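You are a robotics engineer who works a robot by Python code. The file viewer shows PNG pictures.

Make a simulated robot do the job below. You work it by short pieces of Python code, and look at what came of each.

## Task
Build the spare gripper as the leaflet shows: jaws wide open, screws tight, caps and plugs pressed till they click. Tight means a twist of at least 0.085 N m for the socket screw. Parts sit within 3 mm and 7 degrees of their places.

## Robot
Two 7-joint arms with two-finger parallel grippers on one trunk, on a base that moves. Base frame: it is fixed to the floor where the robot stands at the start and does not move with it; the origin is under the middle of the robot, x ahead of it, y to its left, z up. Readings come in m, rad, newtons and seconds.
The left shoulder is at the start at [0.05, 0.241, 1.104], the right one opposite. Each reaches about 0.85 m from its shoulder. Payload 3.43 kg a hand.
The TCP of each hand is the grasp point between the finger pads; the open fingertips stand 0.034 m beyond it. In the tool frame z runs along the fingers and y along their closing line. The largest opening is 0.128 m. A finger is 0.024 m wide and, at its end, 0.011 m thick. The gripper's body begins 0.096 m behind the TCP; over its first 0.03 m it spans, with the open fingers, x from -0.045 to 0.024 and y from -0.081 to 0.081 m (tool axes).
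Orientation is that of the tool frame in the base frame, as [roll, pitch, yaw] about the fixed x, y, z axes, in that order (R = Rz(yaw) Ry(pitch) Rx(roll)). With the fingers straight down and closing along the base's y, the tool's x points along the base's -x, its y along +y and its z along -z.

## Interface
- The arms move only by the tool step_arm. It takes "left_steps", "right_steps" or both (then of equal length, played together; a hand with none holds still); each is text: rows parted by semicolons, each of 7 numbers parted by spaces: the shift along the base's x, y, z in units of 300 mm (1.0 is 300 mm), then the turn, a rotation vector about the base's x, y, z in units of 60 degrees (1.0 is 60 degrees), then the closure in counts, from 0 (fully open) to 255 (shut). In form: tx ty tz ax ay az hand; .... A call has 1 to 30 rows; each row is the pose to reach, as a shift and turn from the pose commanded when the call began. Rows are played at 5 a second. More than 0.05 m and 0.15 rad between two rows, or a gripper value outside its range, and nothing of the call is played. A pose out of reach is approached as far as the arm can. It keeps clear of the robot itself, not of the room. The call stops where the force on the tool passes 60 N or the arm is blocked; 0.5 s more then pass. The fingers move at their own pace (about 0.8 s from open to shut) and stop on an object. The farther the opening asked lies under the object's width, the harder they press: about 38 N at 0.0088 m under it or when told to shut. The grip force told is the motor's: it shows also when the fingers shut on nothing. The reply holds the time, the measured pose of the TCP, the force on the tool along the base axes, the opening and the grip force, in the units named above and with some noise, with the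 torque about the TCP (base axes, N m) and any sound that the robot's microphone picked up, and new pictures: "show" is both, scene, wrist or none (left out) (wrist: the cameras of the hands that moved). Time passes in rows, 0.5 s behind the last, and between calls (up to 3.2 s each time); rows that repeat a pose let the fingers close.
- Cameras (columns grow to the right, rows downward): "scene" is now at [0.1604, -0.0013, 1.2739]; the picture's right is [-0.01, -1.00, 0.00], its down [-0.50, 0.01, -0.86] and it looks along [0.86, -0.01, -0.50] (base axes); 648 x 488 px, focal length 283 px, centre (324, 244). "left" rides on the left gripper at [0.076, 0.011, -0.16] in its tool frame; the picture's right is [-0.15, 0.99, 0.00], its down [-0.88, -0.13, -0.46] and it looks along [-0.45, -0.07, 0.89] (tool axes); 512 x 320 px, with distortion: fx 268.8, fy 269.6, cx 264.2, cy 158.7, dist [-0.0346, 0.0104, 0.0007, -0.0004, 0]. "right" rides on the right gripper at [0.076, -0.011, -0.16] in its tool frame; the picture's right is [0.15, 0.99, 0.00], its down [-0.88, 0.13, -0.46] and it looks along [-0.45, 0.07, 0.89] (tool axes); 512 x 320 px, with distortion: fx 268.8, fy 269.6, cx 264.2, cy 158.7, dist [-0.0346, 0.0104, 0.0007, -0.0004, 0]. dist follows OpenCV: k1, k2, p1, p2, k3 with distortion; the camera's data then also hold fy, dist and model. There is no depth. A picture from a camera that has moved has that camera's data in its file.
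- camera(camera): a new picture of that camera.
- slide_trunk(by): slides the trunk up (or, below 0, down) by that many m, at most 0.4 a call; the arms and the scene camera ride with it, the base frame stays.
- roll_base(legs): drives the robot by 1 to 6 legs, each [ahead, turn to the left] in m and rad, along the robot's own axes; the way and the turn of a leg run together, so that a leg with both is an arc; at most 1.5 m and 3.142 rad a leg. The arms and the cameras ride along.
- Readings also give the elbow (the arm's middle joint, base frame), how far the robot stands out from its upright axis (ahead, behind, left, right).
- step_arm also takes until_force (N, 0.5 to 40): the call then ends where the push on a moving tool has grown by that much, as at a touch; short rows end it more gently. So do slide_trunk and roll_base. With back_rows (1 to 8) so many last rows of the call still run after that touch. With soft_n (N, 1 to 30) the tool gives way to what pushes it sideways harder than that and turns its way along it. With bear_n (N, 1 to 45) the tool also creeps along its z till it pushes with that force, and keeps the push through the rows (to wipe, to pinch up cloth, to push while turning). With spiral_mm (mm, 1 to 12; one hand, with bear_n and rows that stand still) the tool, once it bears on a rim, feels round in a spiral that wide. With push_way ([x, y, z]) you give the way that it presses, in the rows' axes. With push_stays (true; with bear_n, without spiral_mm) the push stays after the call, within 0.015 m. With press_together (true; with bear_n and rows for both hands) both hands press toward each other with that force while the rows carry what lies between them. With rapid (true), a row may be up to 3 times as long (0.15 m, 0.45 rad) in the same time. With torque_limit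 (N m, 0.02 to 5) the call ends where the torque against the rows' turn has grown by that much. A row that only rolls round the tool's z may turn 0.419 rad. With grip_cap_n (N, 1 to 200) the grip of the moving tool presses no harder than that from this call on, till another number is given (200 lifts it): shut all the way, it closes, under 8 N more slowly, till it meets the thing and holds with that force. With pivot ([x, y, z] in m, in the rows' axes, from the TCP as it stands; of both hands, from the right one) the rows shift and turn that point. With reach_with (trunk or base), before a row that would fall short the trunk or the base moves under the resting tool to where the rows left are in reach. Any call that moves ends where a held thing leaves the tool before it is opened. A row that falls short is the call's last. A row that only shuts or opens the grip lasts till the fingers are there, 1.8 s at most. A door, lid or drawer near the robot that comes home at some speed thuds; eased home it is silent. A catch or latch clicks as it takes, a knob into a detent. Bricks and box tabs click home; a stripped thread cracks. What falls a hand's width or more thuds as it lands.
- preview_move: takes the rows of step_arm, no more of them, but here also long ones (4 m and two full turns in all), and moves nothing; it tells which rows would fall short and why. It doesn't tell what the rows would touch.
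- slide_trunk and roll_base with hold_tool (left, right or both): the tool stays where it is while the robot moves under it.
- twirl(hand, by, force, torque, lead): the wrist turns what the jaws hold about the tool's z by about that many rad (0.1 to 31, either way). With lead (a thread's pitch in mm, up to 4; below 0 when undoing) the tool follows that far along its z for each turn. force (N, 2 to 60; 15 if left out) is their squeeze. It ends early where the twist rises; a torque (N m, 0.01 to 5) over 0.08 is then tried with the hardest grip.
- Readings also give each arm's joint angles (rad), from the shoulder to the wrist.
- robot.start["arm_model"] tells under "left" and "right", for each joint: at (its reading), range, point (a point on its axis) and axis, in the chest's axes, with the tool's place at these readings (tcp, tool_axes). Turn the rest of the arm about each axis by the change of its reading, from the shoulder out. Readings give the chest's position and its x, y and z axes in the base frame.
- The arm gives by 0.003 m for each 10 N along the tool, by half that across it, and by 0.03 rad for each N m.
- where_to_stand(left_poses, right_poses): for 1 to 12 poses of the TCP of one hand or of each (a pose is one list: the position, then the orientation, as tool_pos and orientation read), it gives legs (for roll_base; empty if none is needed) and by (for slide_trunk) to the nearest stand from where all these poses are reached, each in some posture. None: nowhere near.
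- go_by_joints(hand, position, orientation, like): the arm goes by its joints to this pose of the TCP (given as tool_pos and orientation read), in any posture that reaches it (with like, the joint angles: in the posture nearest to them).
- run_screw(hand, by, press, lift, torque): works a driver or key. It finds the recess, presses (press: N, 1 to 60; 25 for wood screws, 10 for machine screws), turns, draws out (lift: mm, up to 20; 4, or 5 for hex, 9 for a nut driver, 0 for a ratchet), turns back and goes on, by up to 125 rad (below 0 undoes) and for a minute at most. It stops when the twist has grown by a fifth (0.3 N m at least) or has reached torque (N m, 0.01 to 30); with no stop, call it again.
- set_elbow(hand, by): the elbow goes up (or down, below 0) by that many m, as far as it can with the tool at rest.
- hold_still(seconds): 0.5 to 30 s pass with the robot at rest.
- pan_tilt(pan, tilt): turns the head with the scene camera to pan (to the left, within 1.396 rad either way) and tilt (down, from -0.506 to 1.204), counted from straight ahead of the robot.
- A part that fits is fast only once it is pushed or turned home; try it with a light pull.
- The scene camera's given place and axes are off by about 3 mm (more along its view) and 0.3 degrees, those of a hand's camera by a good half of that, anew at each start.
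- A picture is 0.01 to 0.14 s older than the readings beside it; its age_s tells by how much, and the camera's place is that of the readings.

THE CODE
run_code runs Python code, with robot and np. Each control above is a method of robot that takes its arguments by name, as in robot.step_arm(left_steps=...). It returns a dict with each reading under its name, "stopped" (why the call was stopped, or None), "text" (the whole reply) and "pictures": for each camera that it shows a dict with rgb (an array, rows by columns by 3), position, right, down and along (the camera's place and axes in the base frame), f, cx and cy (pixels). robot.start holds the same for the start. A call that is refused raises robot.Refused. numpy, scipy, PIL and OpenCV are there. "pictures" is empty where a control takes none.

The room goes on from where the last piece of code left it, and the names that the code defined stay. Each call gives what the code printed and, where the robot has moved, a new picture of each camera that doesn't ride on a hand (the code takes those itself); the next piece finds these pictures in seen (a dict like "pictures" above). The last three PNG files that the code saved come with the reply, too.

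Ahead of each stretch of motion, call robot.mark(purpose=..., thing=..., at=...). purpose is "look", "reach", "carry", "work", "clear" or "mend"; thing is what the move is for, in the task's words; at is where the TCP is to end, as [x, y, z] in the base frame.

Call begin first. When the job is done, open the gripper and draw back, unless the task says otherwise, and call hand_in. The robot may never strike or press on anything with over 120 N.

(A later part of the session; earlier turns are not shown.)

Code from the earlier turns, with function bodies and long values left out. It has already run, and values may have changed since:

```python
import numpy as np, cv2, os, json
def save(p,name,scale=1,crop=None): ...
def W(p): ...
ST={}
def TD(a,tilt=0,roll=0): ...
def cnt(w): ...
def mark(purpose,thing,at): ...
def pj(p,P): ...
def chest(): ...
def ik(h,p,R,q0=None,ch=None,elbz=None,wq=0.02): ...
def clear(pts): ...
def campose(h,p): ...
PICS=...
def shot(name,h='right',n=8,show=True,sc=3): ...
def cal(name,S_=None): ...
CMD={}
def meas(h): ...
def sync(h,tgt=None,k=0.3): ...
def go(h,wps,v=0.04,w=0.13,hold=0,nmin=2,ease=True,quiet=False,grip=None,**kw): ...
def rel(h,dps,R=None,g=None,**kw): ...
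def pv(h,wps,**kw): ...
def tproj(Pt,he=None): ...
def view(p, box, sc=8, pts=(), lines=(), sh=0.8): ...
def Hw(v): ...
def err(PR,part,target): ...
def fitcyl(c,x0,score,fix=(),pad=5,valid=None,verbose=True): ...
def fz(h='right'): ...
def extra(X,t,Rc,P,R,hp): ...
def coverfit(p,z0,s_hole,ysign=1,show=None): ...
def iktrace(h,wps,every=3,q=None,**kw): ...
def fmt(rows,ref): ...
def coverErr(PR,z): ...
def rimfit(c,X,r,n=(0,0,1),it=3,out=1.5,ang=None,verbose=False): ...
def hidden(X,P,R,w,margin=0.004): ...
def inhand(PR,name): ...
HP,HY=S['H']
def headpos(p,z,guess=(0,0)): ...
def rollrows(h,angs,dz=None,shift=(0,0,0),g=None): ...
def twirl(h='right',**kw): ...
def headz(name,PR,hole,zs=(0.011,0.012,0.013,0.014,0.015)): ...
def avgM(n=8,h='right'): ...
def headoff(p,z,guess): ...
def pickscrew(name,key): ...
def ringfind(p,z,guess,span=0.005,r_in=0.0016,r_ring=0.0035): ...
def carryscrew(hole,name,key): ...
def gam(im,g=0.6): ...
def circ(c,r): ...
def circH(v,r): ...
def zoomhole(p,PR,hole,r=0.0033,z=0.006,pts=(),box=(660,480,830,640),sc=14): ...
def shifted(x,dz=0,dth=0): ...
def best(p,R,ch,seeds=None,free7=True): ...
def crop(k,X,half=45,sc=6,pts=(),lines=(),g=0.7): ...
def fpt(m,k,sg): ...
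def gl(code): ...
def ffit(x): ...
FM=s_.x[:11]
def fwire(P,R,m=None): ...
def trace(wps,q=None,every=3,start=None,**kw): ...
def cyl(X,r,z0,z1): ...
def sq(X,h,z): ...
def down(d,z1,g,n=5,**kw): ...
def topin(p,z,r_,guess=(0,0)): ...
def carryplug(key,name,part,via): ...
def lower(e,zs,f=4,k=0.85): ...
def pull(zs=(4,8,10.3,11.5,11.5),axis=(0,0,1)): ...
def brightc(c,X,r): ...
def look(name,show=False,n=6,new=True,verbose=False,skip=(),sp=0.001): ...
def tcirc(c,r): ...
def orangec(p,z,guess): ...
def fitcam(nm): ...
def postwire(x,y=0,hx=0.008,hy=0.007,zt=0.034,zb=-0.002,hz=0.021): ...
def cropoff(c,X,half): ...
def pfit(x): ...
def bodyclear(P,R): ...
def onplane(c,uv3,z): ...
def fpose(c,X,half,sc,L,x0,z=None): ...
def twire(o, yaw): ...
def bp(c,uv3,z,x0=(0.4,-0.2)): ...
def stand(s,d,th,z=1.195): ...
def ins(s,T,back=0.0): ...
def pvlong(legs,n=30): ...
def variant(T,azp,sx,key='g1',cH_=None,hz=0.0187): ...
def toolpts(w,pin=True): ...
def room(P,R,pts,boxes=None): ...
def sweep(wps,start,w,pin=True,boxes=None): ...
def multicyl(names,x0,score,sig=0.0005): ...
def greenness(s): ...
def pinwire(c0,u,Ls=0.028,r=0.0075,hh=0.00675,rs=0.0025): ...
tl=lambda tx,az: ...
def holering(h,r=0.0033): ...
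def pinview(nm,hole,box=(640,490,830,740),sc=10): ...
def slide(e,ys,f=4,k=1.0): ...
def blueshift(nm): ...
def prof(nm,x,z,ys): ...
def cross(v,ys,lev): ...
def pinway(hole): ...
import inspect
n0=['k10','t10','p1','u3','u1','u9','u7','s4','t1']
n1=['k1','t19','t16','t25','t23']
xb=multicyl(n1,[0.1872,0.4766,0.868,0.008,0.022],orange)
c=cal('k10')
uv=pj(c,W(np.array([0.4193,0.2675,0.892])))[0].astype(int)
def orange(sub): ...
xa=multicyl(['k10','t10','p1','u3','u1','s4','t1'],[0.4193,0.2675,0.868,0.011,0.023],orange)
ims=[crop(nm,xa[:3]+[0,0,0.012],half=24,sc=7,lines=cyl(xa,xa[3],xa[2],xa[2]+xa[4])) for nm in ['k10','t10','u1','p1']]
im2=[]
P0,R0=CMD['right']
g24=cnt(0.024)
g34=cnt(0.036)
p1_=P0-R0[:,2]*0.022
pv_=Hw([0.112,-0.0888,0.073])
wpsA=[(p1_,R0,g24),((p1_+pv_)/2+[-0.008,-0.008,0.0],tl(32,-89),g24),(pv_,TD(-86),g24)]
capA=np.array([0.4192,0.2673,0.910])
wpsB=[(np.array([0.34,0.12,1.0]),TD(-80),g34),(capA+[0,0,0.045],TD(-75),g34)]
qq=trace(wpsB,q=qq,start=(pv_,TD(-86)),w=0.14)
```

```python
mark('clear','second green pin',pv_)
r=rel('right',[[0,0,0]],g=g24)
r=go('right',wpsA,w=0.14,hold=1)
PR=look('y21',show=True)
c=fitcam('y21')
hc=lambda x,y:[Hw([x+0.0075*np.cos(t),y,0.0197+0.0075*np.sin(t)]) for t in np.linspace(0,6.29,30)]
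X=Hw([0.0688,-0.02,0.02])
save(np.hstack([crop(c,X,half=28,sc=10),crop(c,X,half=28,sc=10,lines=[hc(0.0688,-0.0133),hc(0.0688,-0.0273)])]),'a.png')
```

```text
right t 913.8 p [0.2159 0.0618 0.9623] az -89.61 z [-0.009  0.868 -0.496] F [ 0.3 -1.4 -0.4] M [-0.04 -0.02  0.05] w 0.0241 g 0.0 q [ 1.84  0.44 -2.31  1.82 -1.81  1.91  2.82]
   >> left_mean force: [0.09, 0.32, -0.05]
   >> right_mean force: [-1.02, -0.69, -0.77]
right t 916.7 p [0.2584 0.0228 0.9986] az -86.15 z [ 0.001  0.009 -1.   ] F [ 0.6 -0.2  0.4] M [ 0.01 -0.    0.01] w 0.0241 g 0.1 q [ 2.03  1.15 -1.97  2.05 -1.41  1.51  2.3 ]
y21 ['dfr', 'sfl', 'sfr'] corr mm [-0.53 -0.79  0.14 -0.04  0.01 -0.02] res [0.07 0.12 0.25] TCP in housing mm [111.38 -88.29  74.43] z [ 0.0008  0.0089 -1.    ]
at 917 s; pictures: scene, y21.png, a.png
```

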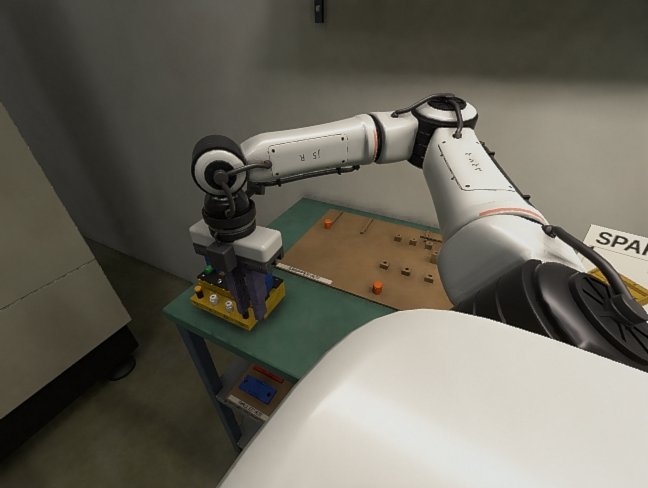

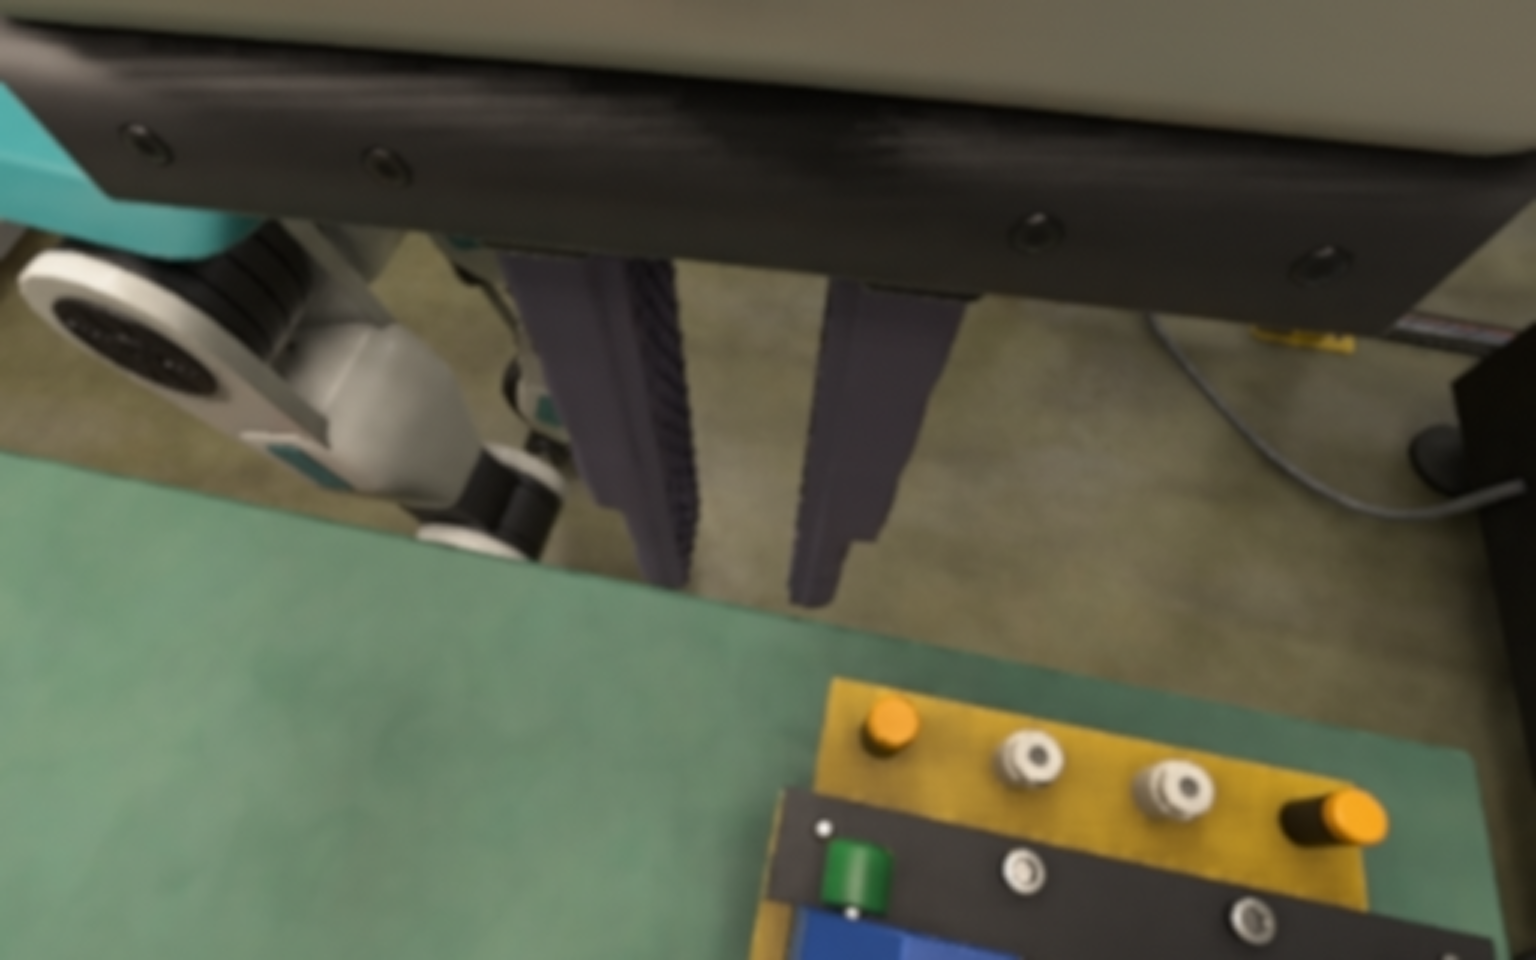

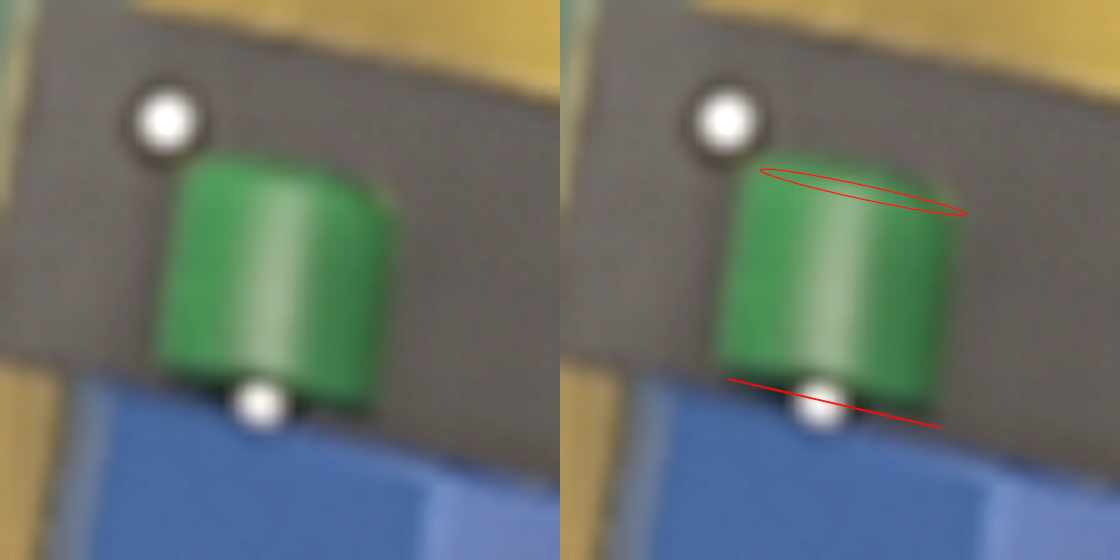

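```python
off=PR[0]-meas('right')[0]
tp=Hw([0.0690,-0.0455,0.0462])-off
wps=[(Hw([0.080,-0.056,0.058])-off,TD(-89),255),(tp,TD(-90),255)]
print(sweep(wps,CMD['right'],0.0,pin=False))
mark('reach','second green pin',tp)
r=go('right',wps,v=0.02,w=0.14,hold=1)
PR=look('y22',show=True)
```

```text
[38, 16, 5]
right t 918.2 p [0.2166 0.0647 0.9709] az -89.89 z [ 0.003  0.011 -1.   ] F [-0.1 -0.1  0.8] M [-0.01  0.02  0.  ] w 0.0001 g 27.5 q [ 1.94  1.13 -1.99  1.83 -1.45  1.46  2.18]
y22 ['dbr', 'sbr', 'sfl', 'sfr'] corr mm [-0.41  0.75 -0.4   0.04 -0.07 -0.64] res [0.2  0.1  0.41 0.35] TCP in housing mm [ 69.94 -44.76  46.13] z [ 0.0032  0.0105 -0.9999]
at 918 s; pictures: scene, y22.png
```

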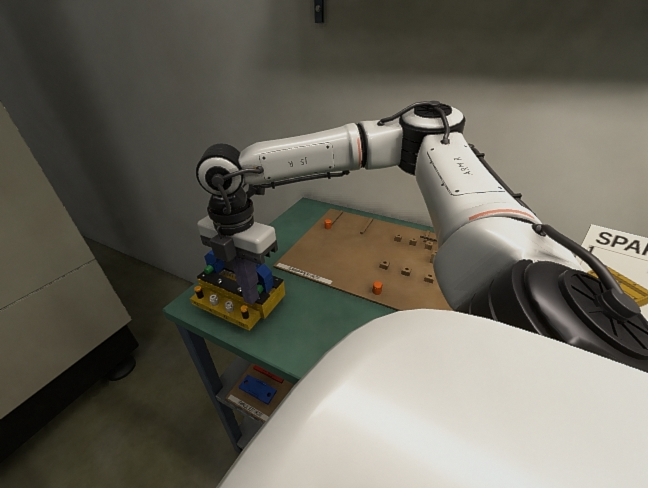

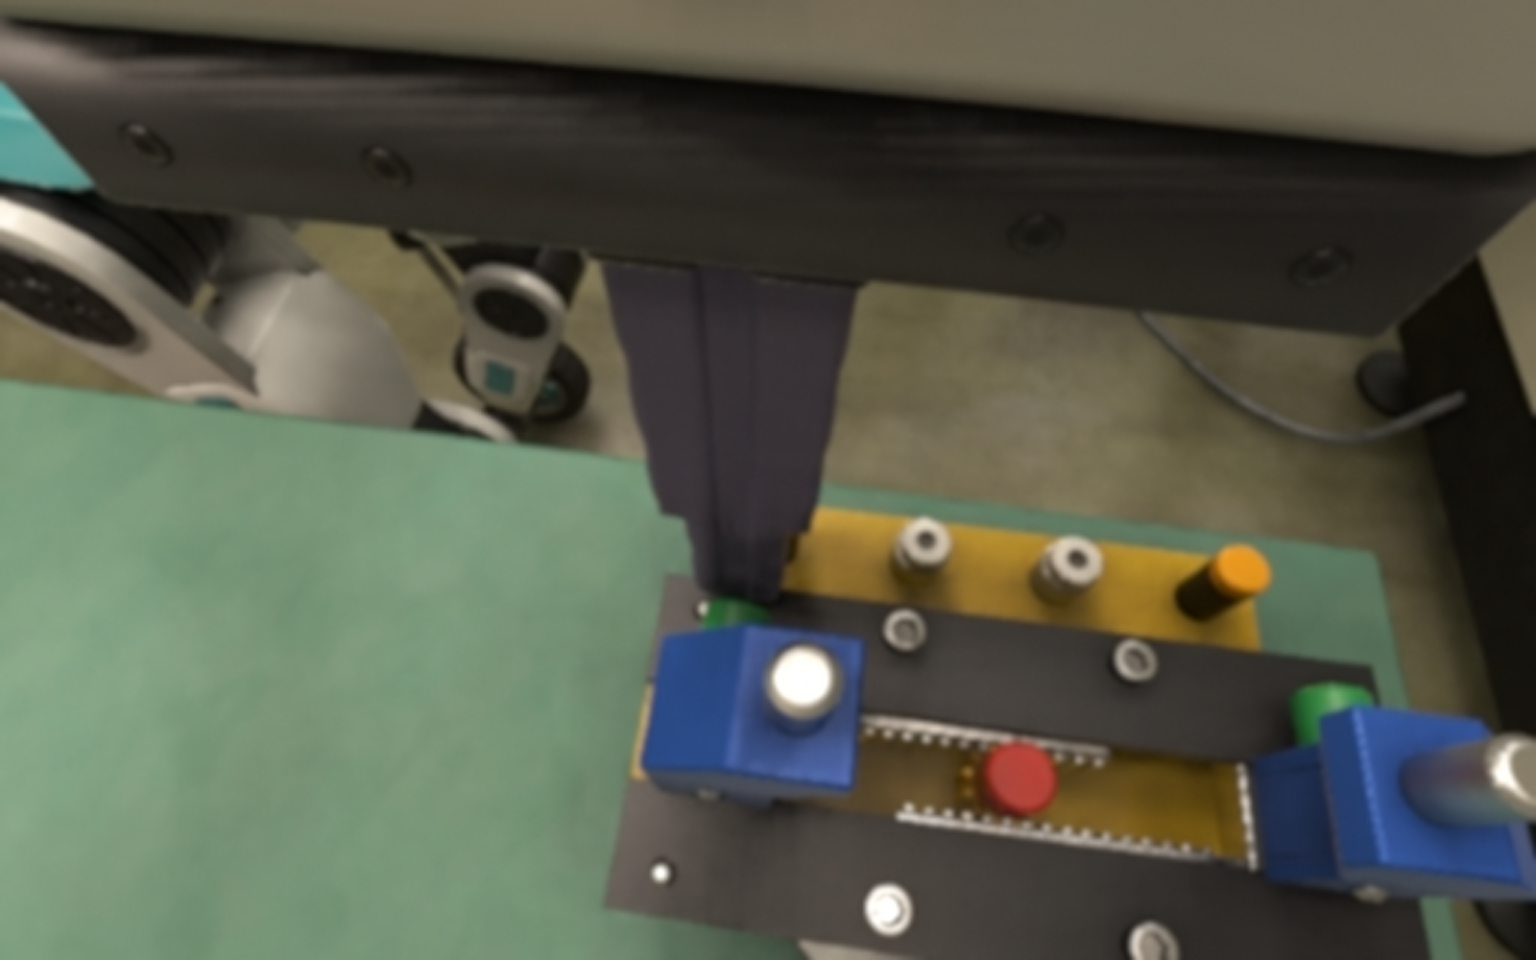

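```python
e=Hw([0.0690,-0.038,0.046])-PR[0]
mark('work','second green pin',Hw([0.0690,-0.0375,0.046]))
r=slide(e,[2,3.8,5.2,6.4,7.4,8.4,9.4,10.4,11.4],f=5,k=0.7)
print(r['stopped'])
PR=look('y23',show=True)
```

```text
right t 920.3 p [0.2151 0.0714 0.9711] az -89.87 z [ 0.004  0.003 -1.   ] F [-0.4 -0.9 -0.2] M [-0.03  0.01 -0.01] w 0.0001 g 28.0 q [ 1.94  1.14 -1.99  1.82 -1.44  1.46  2.15]
   >> stopped in row 8 (right hand): the force on the tool changed by as much as was asked; the commanded pose now lies on the row's line, as far along as the tool got
stopped in row 8 (right hand): the force on the tool changed by as much as was asked; the commanded pose now lies on the row's line, as far along as the tool got
y23 ['dbr', 'dfl', 'sbl', 'sbr', 'sfl', 'sfr'] corr mm [-0.21  0.56 -0.79  0.1  -0.14  1.05] res [0.11 0.87 0.41 0.08 0.7  0.57] TCP in housing mm [ 68.62 -38.2   46.02] z [ 0.0043  0.0026 -1.    ]
at 920 s; pictures: scene, y23.png
```

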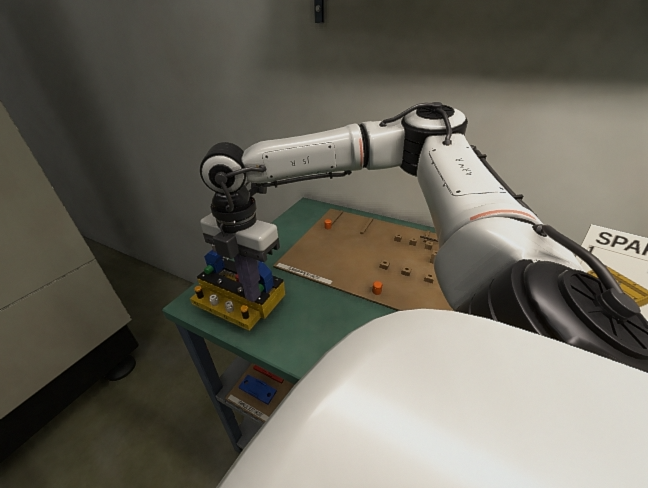

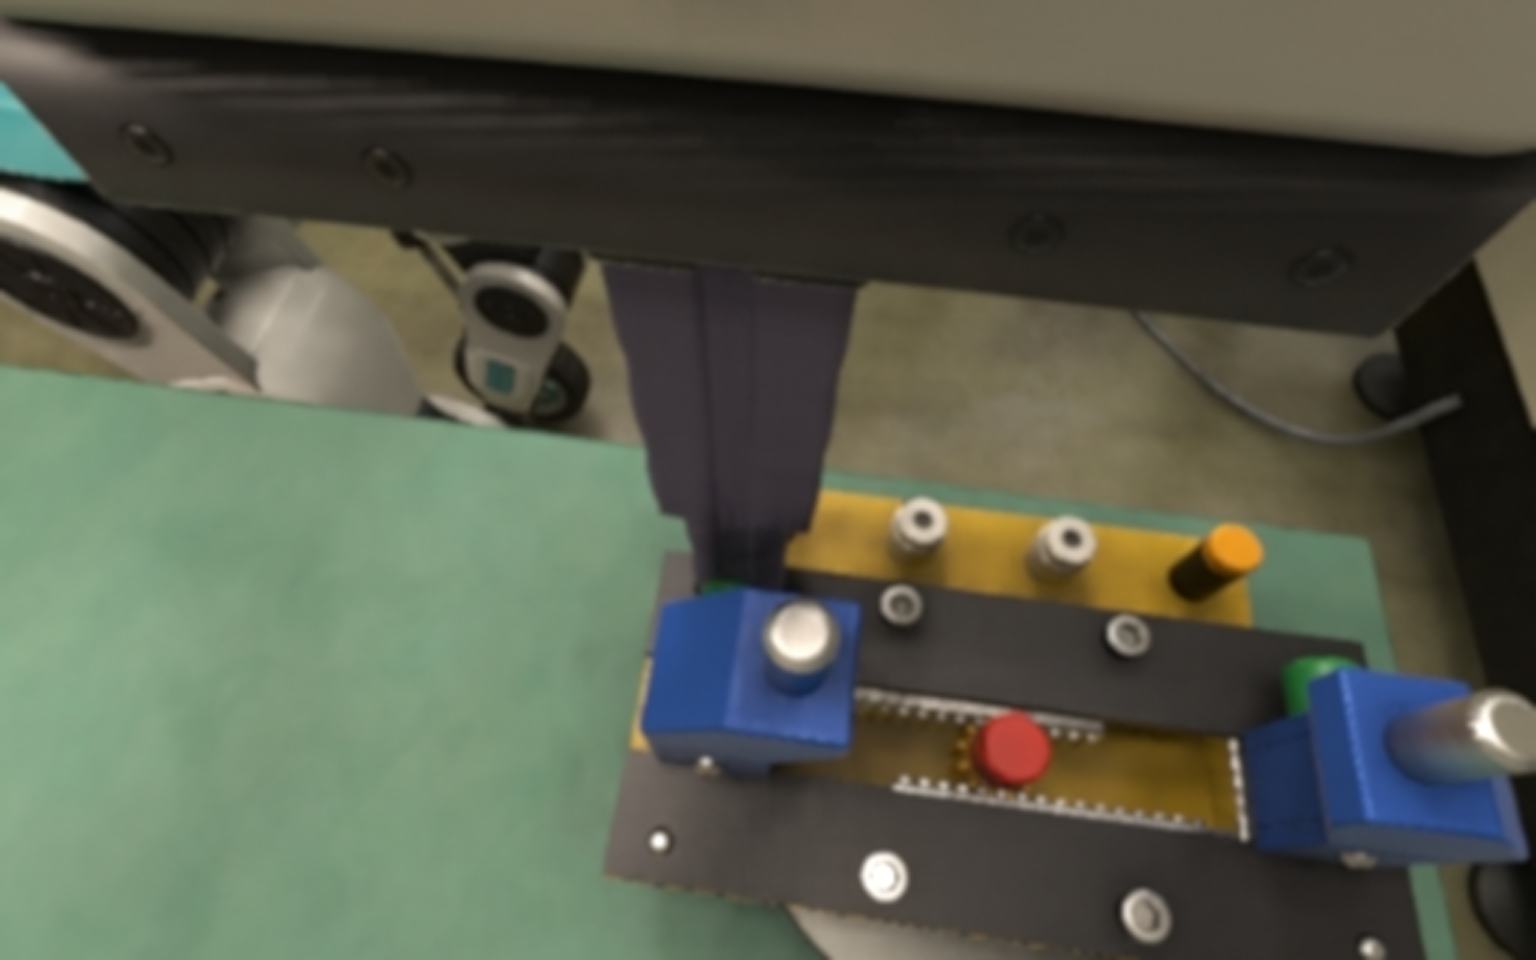

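```python
def pinl(x,y,r=0.006,z0=0.062,z1=0.082): 
    X=Hw([x,y,0]);return cyl(X,r,HP[2]+z0,HP[2]+z1)
R_=[crop(fitcam(nm),Hw([0.054,0,0.072]),half=22,sc=7,lines=pinl(0.0530,0.0)) for nm in ['y22','y23','y10','y20','y17']]
L_=[crop(fitcam(nm),Hw([-0.054,0,0.072]),half=22,sc=7,lines=pinl(-0.0540,0.0)) for nm in ['y9','y10','y23','y7','y6']]
save(np.vstack([np.hstack(R_),np.hstack(L_)]),'a.png')
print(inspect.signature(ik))
q0=np.array(ST['right_joint angles'])
for x in [0.12,0.15,0.18,0.21]:
    ch=shifted(x)
    print('roll',x,np.round(ch[0],3))
    for nm,p,az in [('capB',[0.187,0.4748,0.91],-75),('capA',[0.4192,0.2673,0.91],-75),('pinR',Hw([0.054,0,0.11]),-90),('pinL',Hw([-0.054,0,0.11]),-90)]:
        q,e_,pts=ik('right',np.array(p),TD(az),q0,ch=ch) if 'ch' in inspect.signature(ik).parameters else ik('right',np.array(p),TD(az),q0,ch)
        print('   ',nm,np.round(q,2),round(e_,4),np.round(pts[3],3),clear(pts))
```

```text
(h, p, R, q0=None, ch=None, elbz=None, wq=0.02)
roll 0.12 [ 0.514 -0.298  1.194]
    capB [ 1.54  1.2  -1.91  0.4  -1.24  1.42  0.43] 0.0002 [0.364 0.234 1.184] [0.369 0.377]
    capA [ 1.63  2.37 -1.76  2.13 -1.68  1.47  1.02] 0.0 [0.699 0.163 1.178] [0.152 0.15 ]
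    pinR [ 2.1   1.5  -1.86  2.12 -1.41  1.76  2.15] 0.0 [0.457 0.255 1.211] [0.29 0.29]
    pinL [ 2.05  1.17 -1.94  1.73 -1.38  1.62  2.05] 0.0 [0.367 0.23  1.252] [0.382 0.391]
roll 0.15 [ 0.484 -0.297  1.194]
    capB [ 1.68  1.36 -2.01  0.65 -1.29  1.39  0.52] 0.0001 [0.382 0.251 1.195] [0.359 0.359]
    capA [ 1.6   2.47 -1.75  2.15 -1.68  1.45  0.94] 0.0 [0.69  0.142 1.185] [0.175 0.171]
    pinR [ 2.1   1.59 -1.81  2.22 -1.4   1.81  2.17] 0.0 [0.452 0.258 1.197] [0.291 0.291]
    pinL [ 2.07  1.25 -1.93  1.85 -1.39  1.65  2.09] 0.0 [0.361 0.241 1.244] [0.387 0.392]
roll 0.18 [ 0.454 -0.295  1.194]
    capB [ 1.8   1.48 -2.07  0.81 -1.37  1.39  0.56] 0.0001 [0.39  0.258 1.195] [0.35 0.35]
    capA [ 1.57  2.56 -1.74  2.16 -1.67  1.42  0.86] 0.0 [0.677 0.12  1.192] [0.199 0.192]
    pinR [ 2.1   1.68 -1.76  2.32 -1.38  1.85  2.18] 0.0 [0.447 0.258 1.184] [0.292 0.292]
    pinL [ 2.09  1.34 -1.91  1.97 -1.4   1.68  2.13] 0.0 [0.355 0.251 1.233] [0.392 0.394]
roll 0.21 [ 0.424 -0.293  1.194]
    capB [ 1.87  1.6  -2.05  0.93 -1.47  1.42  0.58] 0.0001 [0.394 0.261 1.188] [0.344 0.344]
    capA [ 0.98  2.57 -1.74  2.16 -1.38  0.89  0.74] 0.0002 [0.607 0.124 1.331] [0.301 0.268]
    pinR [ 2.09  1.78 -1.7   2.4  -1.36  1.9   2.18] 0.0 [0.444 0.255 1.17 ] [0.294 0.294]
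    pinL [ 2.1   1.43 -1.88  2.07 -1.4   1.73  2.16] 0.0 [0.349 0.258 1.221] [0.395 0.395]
at 920 s; pictures: a.png
```

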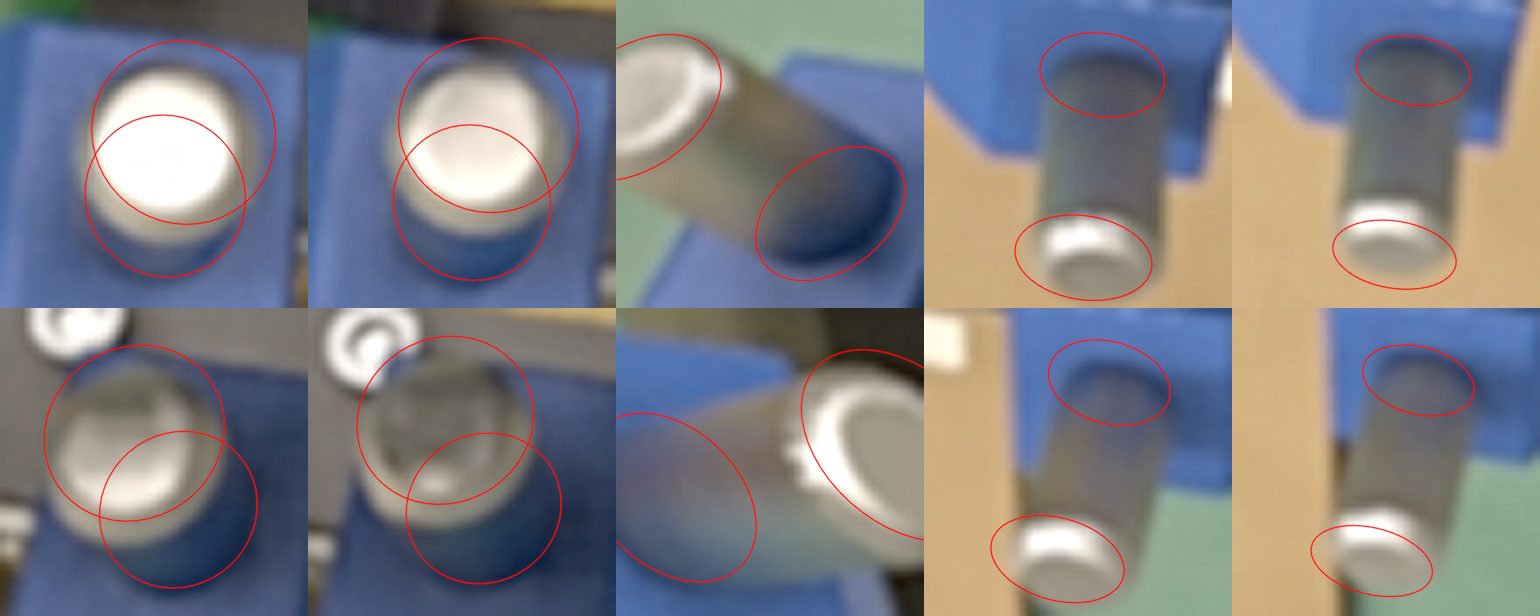

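```python
capB=np.array([0.187,0.4748,0.910]);capA=np.array([0.4192,0.2673,0.910]);g36=cnt(0.036)
fw=chest()[1][:,0];print(fw)
pre=capB+[0,0,0.055]-fw*0.16
wps=[(Hw([0.076,-0.046,0.072]),TD(-90),255),(Hw([0.125,-0.025,0.105]),TD(-88),cnt(0.012)),(np.array([0.31,0.26,1.01]),TD(-82),g36),(pre,TD(-75),g36)]
print(sweep(wps,CMD['right'],0.02,pin=False))
qq=trace(wps,w=0.14,every=2)
pv('right',wps,w=0.14)
```

```text
[-0.9983  0.0577  0.    ]
[18, 20, 13, 23, 29, 39, 67, 96, 123, 146, 169, 194, 221, 249, 271, 280]
0 [0.2173 0.0668 0.9832] [ 1.96  1.14 -1.98  1.83 -1.43  1.48  2.17] 0.0 elbow [0.475 0.219 1.243] [0.291 0.294]
2 [0.2597 0.0771 1.0254] [ 2.07  1.27 -1.93  1.97 -1.39  1.63  2.16] 0.0 elbow [0.515 0.234 1.241] [0.254 0.254]
4 [0.2863 0.1209 1.0271] [ 2.11  1.42 -1.93  1.98 -1.43  1.7   2.  ] 0.0 elbow [0.557 0.245 1.221] [0.207 0.207]
6 [0.2995 0.1929 1.0191] [ 2.11  1.55 -1.93  1.86 -1.51  1.74  1.72] 0.0 elbow [0.59  0.249 1.202] [0.169 0.169]
8 [0.3111 0.2656 1.0092] [ 2.11  1.61 -1.93  1.68 -1.57  1.75  1.44] 0.0 elbow [0.607 0.249 1.192] [0.151 0.151]
10 [0.3237 0.331  0.9976] [ 2.09  1.62 -1.94  1.46 -1.61  1.72  1.18] 0.0 elbow [0.61  0.249 1.19 ] [0.148 0.148]
12 [0.3354 0.3963 0.9831] [ 2.06  1.57 -1.98  1.19 -1.6   1.65  0.9 ] 0.0 elbow [0.597 0.249 1.196] [0.161 0.161]
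14 [0.345  0.4543 0.9681] [ 1.97  1.45 -2.02  0.83 -1.5   1.56  0.62] 0.0 elbow [0.563 0.247 1.207] [0.195 0.195]
15 [0.3467 0.4656 0.965 ] [ 1.93  1.42 -2.03  0.73 -1.45  1.54  0.55] 0.0 elbow [0.551 0.245 1.209] [0.206 0.206]
least clearance 0.147
16 rows: every row is in reach
at 920 s; pictures: scene
```

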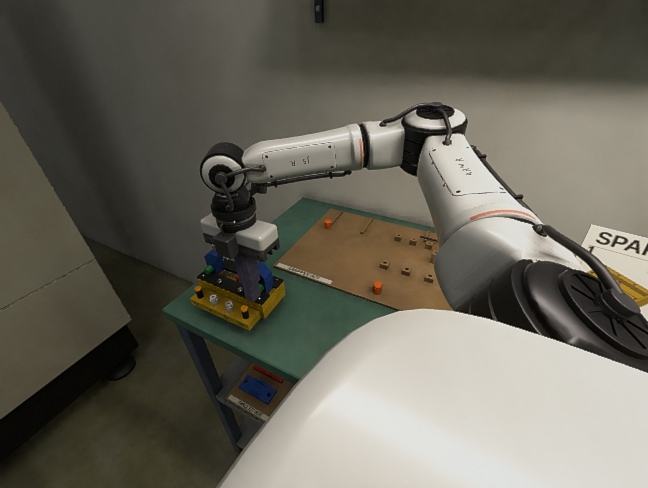

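```python
mark('reach','first orange cap',capB+[0,0,0.055])
r=go('right',wps,w=0.14)
r=robot.roll_base(legs=[[0.16,0]]);print(r['stopped'])
for k_,v_ in r.items():
    if k_ not in('pictures','text'): ST[k_]=v_
sync('right');print(meas('right'),chest()[0],ST['right_joint angles'])
shot('z1')
```

```text
right t 924.0 p [0.3452 0.4667 0.9662] az -75.19 z [-0.005 -0.001 -1.   ] F [ 0.4  0.  -0.4] M [-0.   -0.03  0.02] w 0.0362 g 0.1 q [ 1.95  1.4  -2.08  0.71 -1.43  1.53  0.54]
None
(array([0.1875, 0.4756, 0.9665]), array([[-0.2553,  0.9669, -0.0036],
       [ 0.9669,  0.2553,  0.0006],
       [ 0.0015, -0.0033, -1.    ]])) [ 0.4764 -0.2972  1.193 ] [1.95, 1.405, -2.075, 0.712, -1.429, 1.529, 0.543]
z1 cam-derived [0.1871 0.4761 0.9667] az -75.20 [-0.0042 -0.0001 -1.    ]
at 926 s; pictures: scene, z1.png
```

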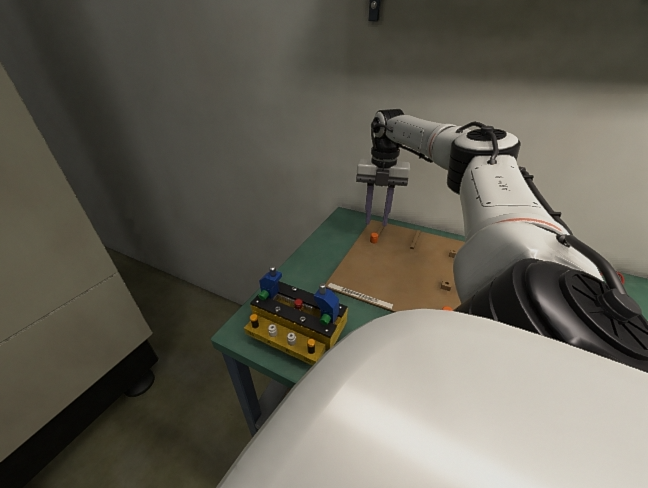

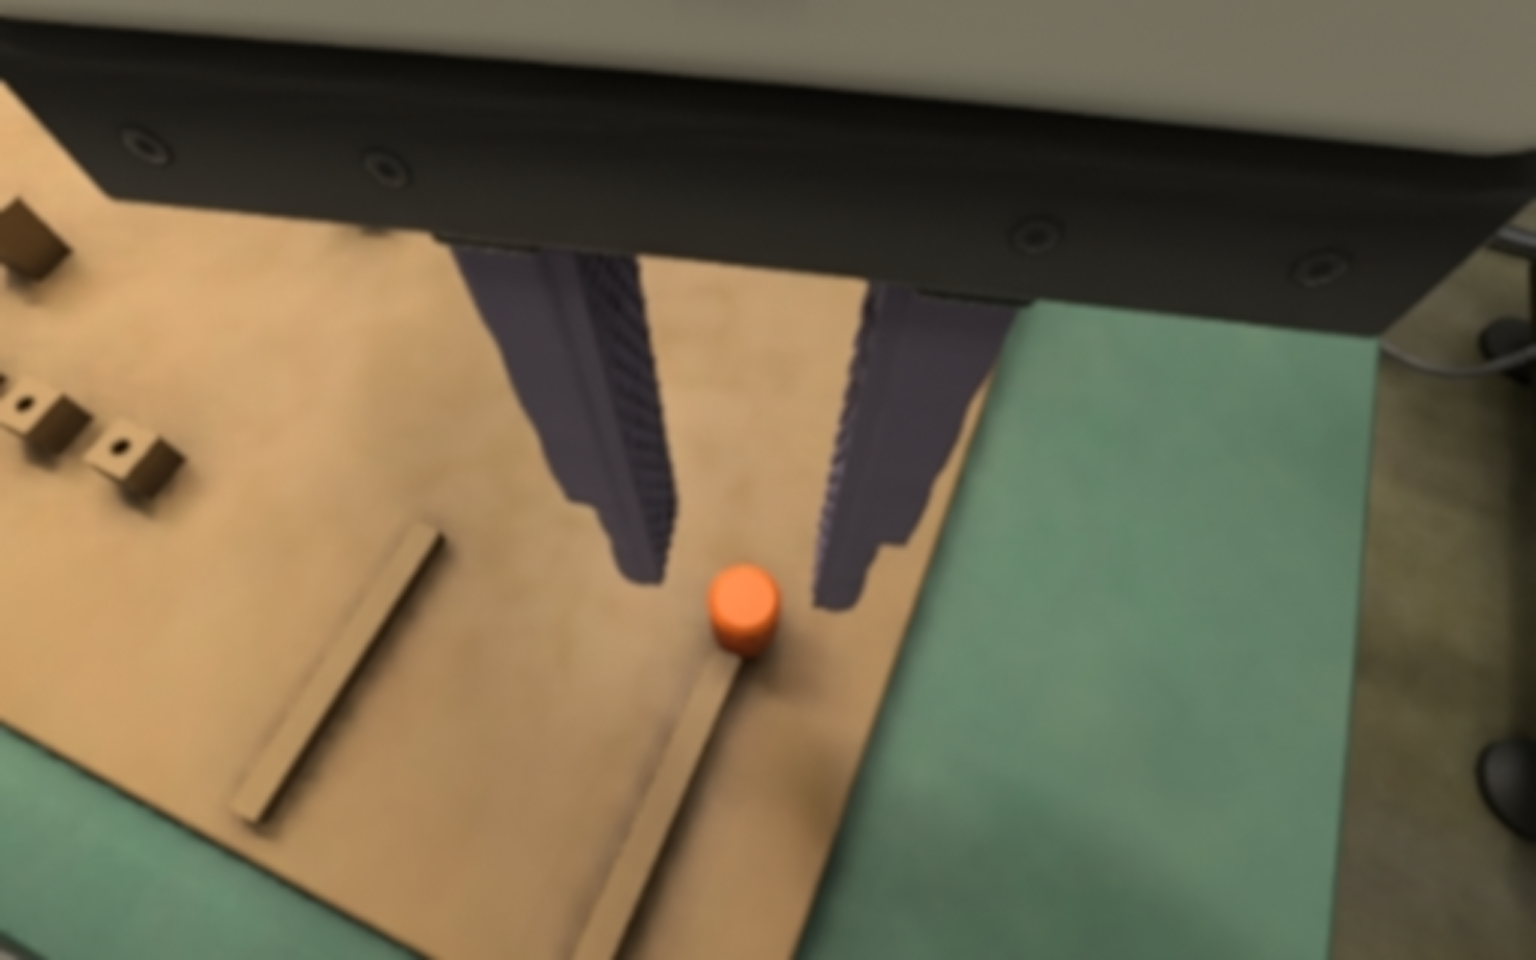

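```python
def orange(sub):
    r_,g_,b_=sub[...,0],sub[...,1],sub[...,2]
    return np.clip(((r_-g_)/(r_+g_+10)-0.17)/0.12,0,1)
c=cal('z1')
x,L=fitcyl(c,(0.187,0.4748,0.8685,0.011,0.0235),orange,fix=(2,))
x2,L2=fitcyl(c,(0.187,0.4748,0.8685,0.011,0.0235),orange,fix=(2,4))
save(np.hstack([crop(c,x[:3]+[0,0,0.01],half=30,sc=10),crop(c,x[:3]+[0,0,0.01],half=30,sc=10,lines=cyl(x2,x2[3],x2[2],x2[2]+x2[4]))]),'a.png')
xb2=multicyl(['k1','t19','t16','t25','z1'],[0.187,0.4748,0.868,0.011,0.0235],orange)
```

```text
cyl [0.1871 0.4747 0.8685 0.0108 0.0255] rms 0.092
cyl [0.1873 0.4743 0.8685 0.011  0.0235] rms 0.093
[0.1873 0.4744 0.8692 0.0114 0.0242] [[0.1, 0.0, 0.5], [-0.6, 0.1, 0.9], [-0.0, -0.5, -0.1], [0.6, 0.4, -0.3], [0.0, -0.0, -1.1]]
at 926 s; pictures: a.png
```

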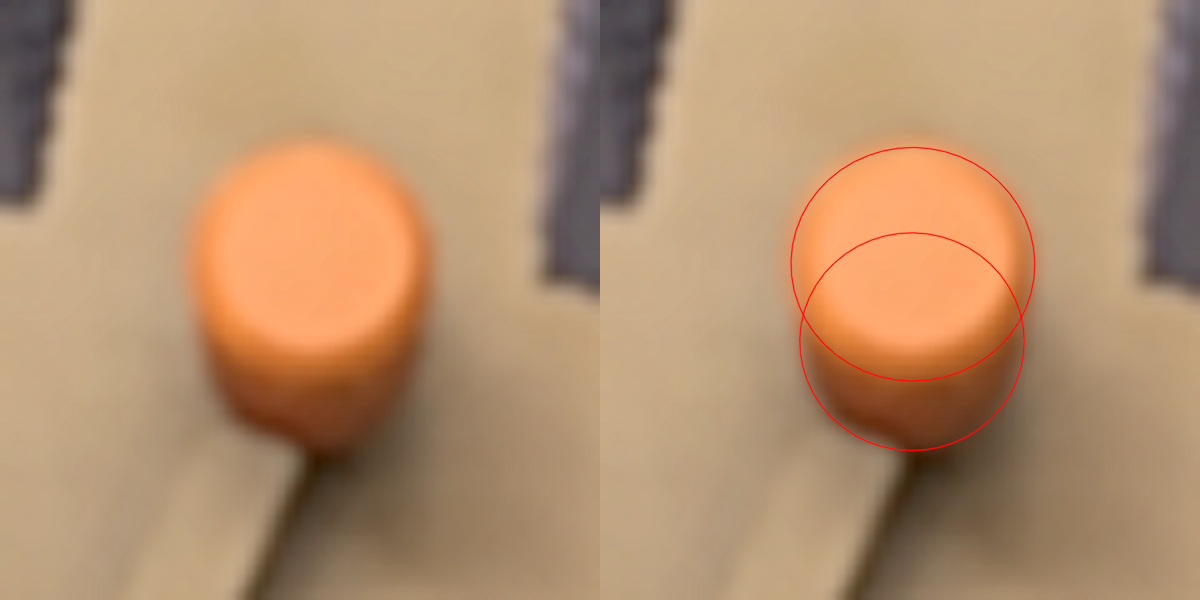

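```python
capB=np.array([0.1872,0.4745,0.911])
mark('reach','first orange cap',capB)
cp=campose('right',z1)[0];d_=capB[:2]-cp[:2];print(d_)
r=down(d_,0.911-(cp[2]-CMD['right'][0][2])+0.0005,cnt(0.032))
shot('z2',show=False)
c=cal('z2');x,L=fitcyl(c,(0.187,0.4748,0.8685,0.0108,0.025),orange,fix=(2,))
P,R=campose('right',z2);print('cap in tool',R.T@(x[:3]-P))
save(np.hstack([crop(c,x[:3]+[0,0,0.01],half=40,sc=8),crop(c,x[:3]+[0,0,0.01],half=40,sc=8,lines=cyl(x,x[3],x[2],x[2]+x[4]))]),'a.png')
```

```text
[ 0.0001 -0.0016]
right t 927.3 p [0.1871 0.4738 0.91  ] az -75.16 z [-0.004  0.001 -1.   ] F [ 0.2 -0.2  0.5] M [ 0.03  0.01 -0.02] w 0.0321 g 0.0 q [ 1.76  1.39 -2.09  0.7  -1.29  1.38  0.53]
z2 cam-derived [0.1864 0.4742 0.9101] az -75.10 [-0.0048  0.0003 -1.    ]
cyl [0.1856 0.476  0.8685 0.0102 0.0293] rms 0.072
cap in tool [ 0.0019 -0.0001  0.0416]
at 927 s; pictures: scene, a.png
```

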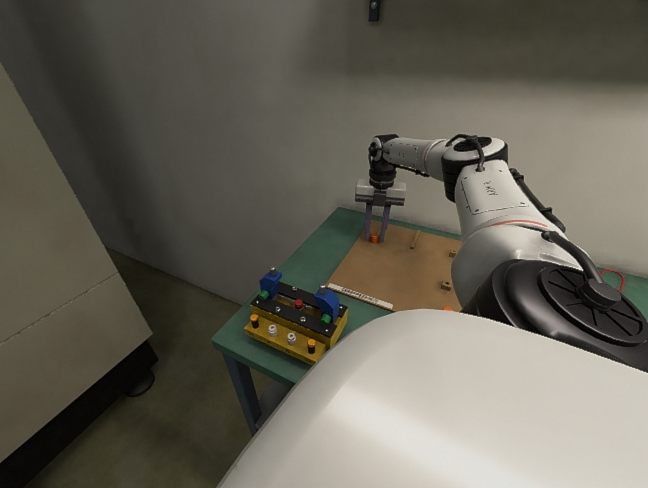

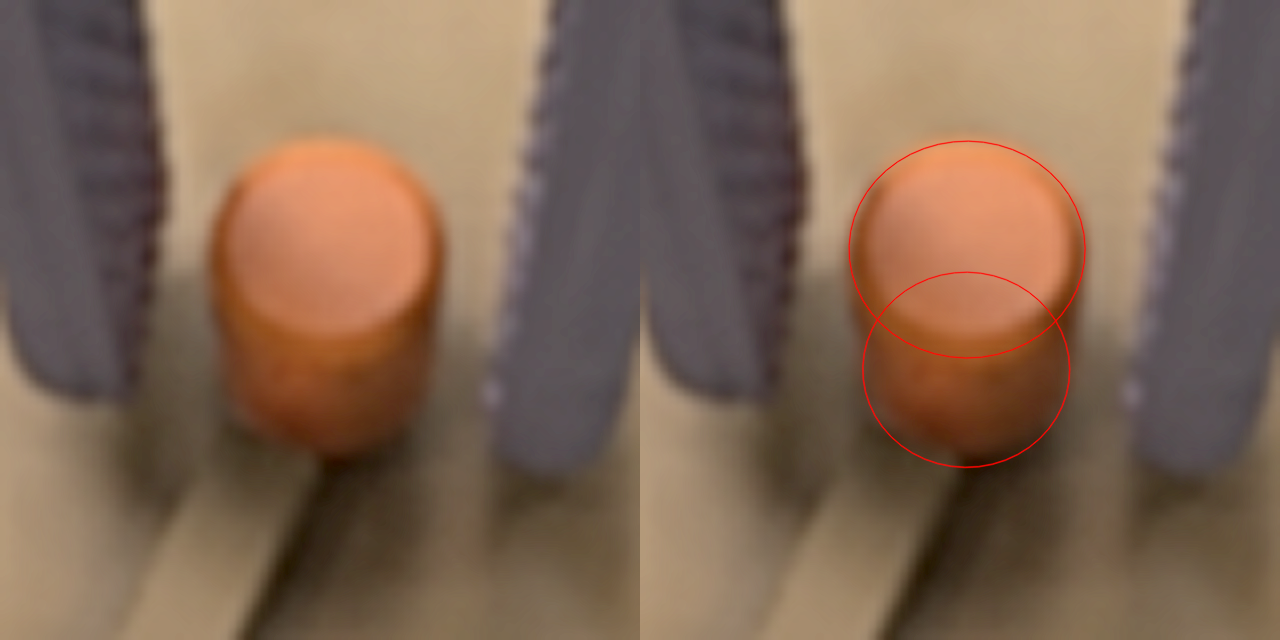

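```python
r=rel('right',[[0,0,0]],g=255)
shot('z3',show=False)
print(ST['right_width'])
mark('carry','first orange cap',Hw([-0.054,0,0.14]))
pinL=np.array([-0.0542,0.0004,0.082]);pinR=np.array([0.0536,0.0003,0.082])
P0=CMD['right'][0].copy()
hov=Hw(pinL+[0,0,0.042+0.014])
wps=[(P0+[0,-0.001,0.035],TD(-75),255),(np.array([0.15,0.33,1.04]),TD(-81),255),(hov+[0.01,0.06,0.012],TD(-88),255),(hov,TD(-90),255)]
qq=trace(wps,w=0.14,every=3)
pv('right',wps,w=0.14)
c=cal('z3');save(crop(c,capB-[0,0,0.03],half=40,sc=8),'a.png')
```

```text
right t 928.3 p [0.1871 0.4738 0.9099] az -75.16 z [-0.004  0.001 -1.   ] F [-0.4 -0.3  0.8] M [ 0.01 -0.03 -0.01] w 0.0206 g 38.4 q [ 1.76  1.39 -2.1   0.7  -1.29  1.38  0.53]
   >> left_mean force: [-0.27, 0.18, -0.15]
   >> right_mean force: [-0.14, -0.15, -0.03]
z3 cam-derived [0.1864 0.4742 0.9101] az -75.10 [-0.0047  0.0003 -1.    ]
0.0206
0 [0.1875 0.4738 0.925 ] [ 1.81  1.4  -2.08  0.72 -1.34  1.42  0.54] 0.0 elbow [0.388 0.253 1.2  ] [0.354 0.354]
3 [0.1765 0.4289 0.9978] [ 2.07  1.51 -1.97  1.02 -1.6   1.67  0.81] 0.0 elbow [0.421 0.256 1.204] [0.322 0.322]
6 [0.1472 0.3201 1.0433] [ 2.15  1.54 -1.89  1.45 -1.59  1.83  1.27] 0.0 elbow [0.431 0.257 1.203] [0.312 0.312]
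9 [0.1146 0.2191 1.0701] [ 2.16  1.43 -1.87  1.67 -1.46  1.84  1.69] 0.0 elbow [0.402 0.253 1.223] [0.346 0.346]
12 [0.0936 0.1224 1.066 ] [ 2.12  1.28 -1.88  1.83 -1.36  1.75  2.05] 0.0 elbow [0.363 0.243 1.244] [0.387 0.391]
13 [0.0919 0.1101 1.0623] [ 2.12  1.26 -1.88  1.85 -1.36  1.73  2.09] 0.0 elbow [0.358 0.241 1.246] [0.392 0.397]
least clearance 0.31
14 rows: every row is in reach
at 928 s; pictures: scene, a.png
```

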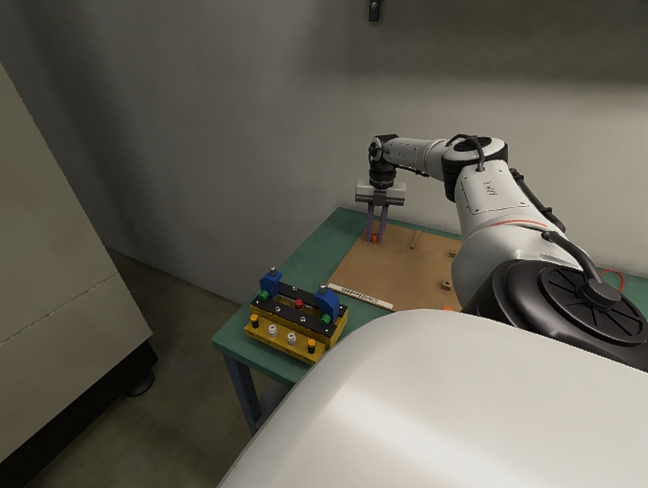

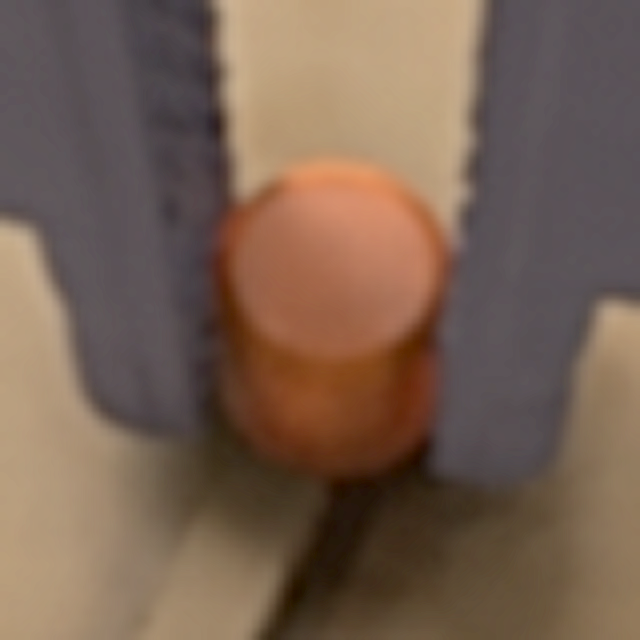

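```python
r=go('right',wps,w=0.14,hold=1)
PR=look('z4',show=True,sp=0.002)
c=fitcam('z4')
capbot=np.array([0.0003,0,0.042])
def capw(cb=None,r=0.0105,h=0.025):
    cb=capbot if cb is None else cb;t=np.linspace(0,2*np.pi,33)[:,None];ring=lambda z:tproj(cb+[0,0,z]+r*(np.cos(t)*np.array([1.,0,0])+np.sin(t)*np.array([0,1.,0])))
    return [ring(0),ring(-h)]
def capview(nm,pin,box=(640,490,850,780),sc=9):
    c=fitcam(nm);p=PICS[nm][0];L=[pj(c,W(np.array(l))) for l in pinl(pin[0],pin[1])]+capw()
    return gam(np.hstack([view(p,box,sc=sc),view(p,box,sc=sc,lines=L)]),0.65)
save(capview('z4',pinL),'a.png')
e=err(PR,capbot,pinL)
```

```text
right t 931.5 p [0.0934 0.108  1.0622] az -89.73 z [ 0.001  0.002 -1.   ] F [ 0.4 -0.6 -0.1] M [-0.02 -0.03  0.01] w 0.0206 g 38.2 q [ 2.13  1.26 -1.9   1.87 -1.35  1.72  2.1 ]
z4 ['dbl', 'dbr', 'sbl', 'sbr', 'sfr'] corr mm [ 0.   -0.03 -0.52  0.02 -0.05 -0.21] res [0.03 0.15 0.17 0.11 0.23] TCP in housing mm [-52.7   -1.83 137.36] z [ 0.0006  0.0017 -1.    ]
   to go mm [ -1.53   1.85 -13.36]
at 932 s; pictures: scene, z4.png, a.png
```

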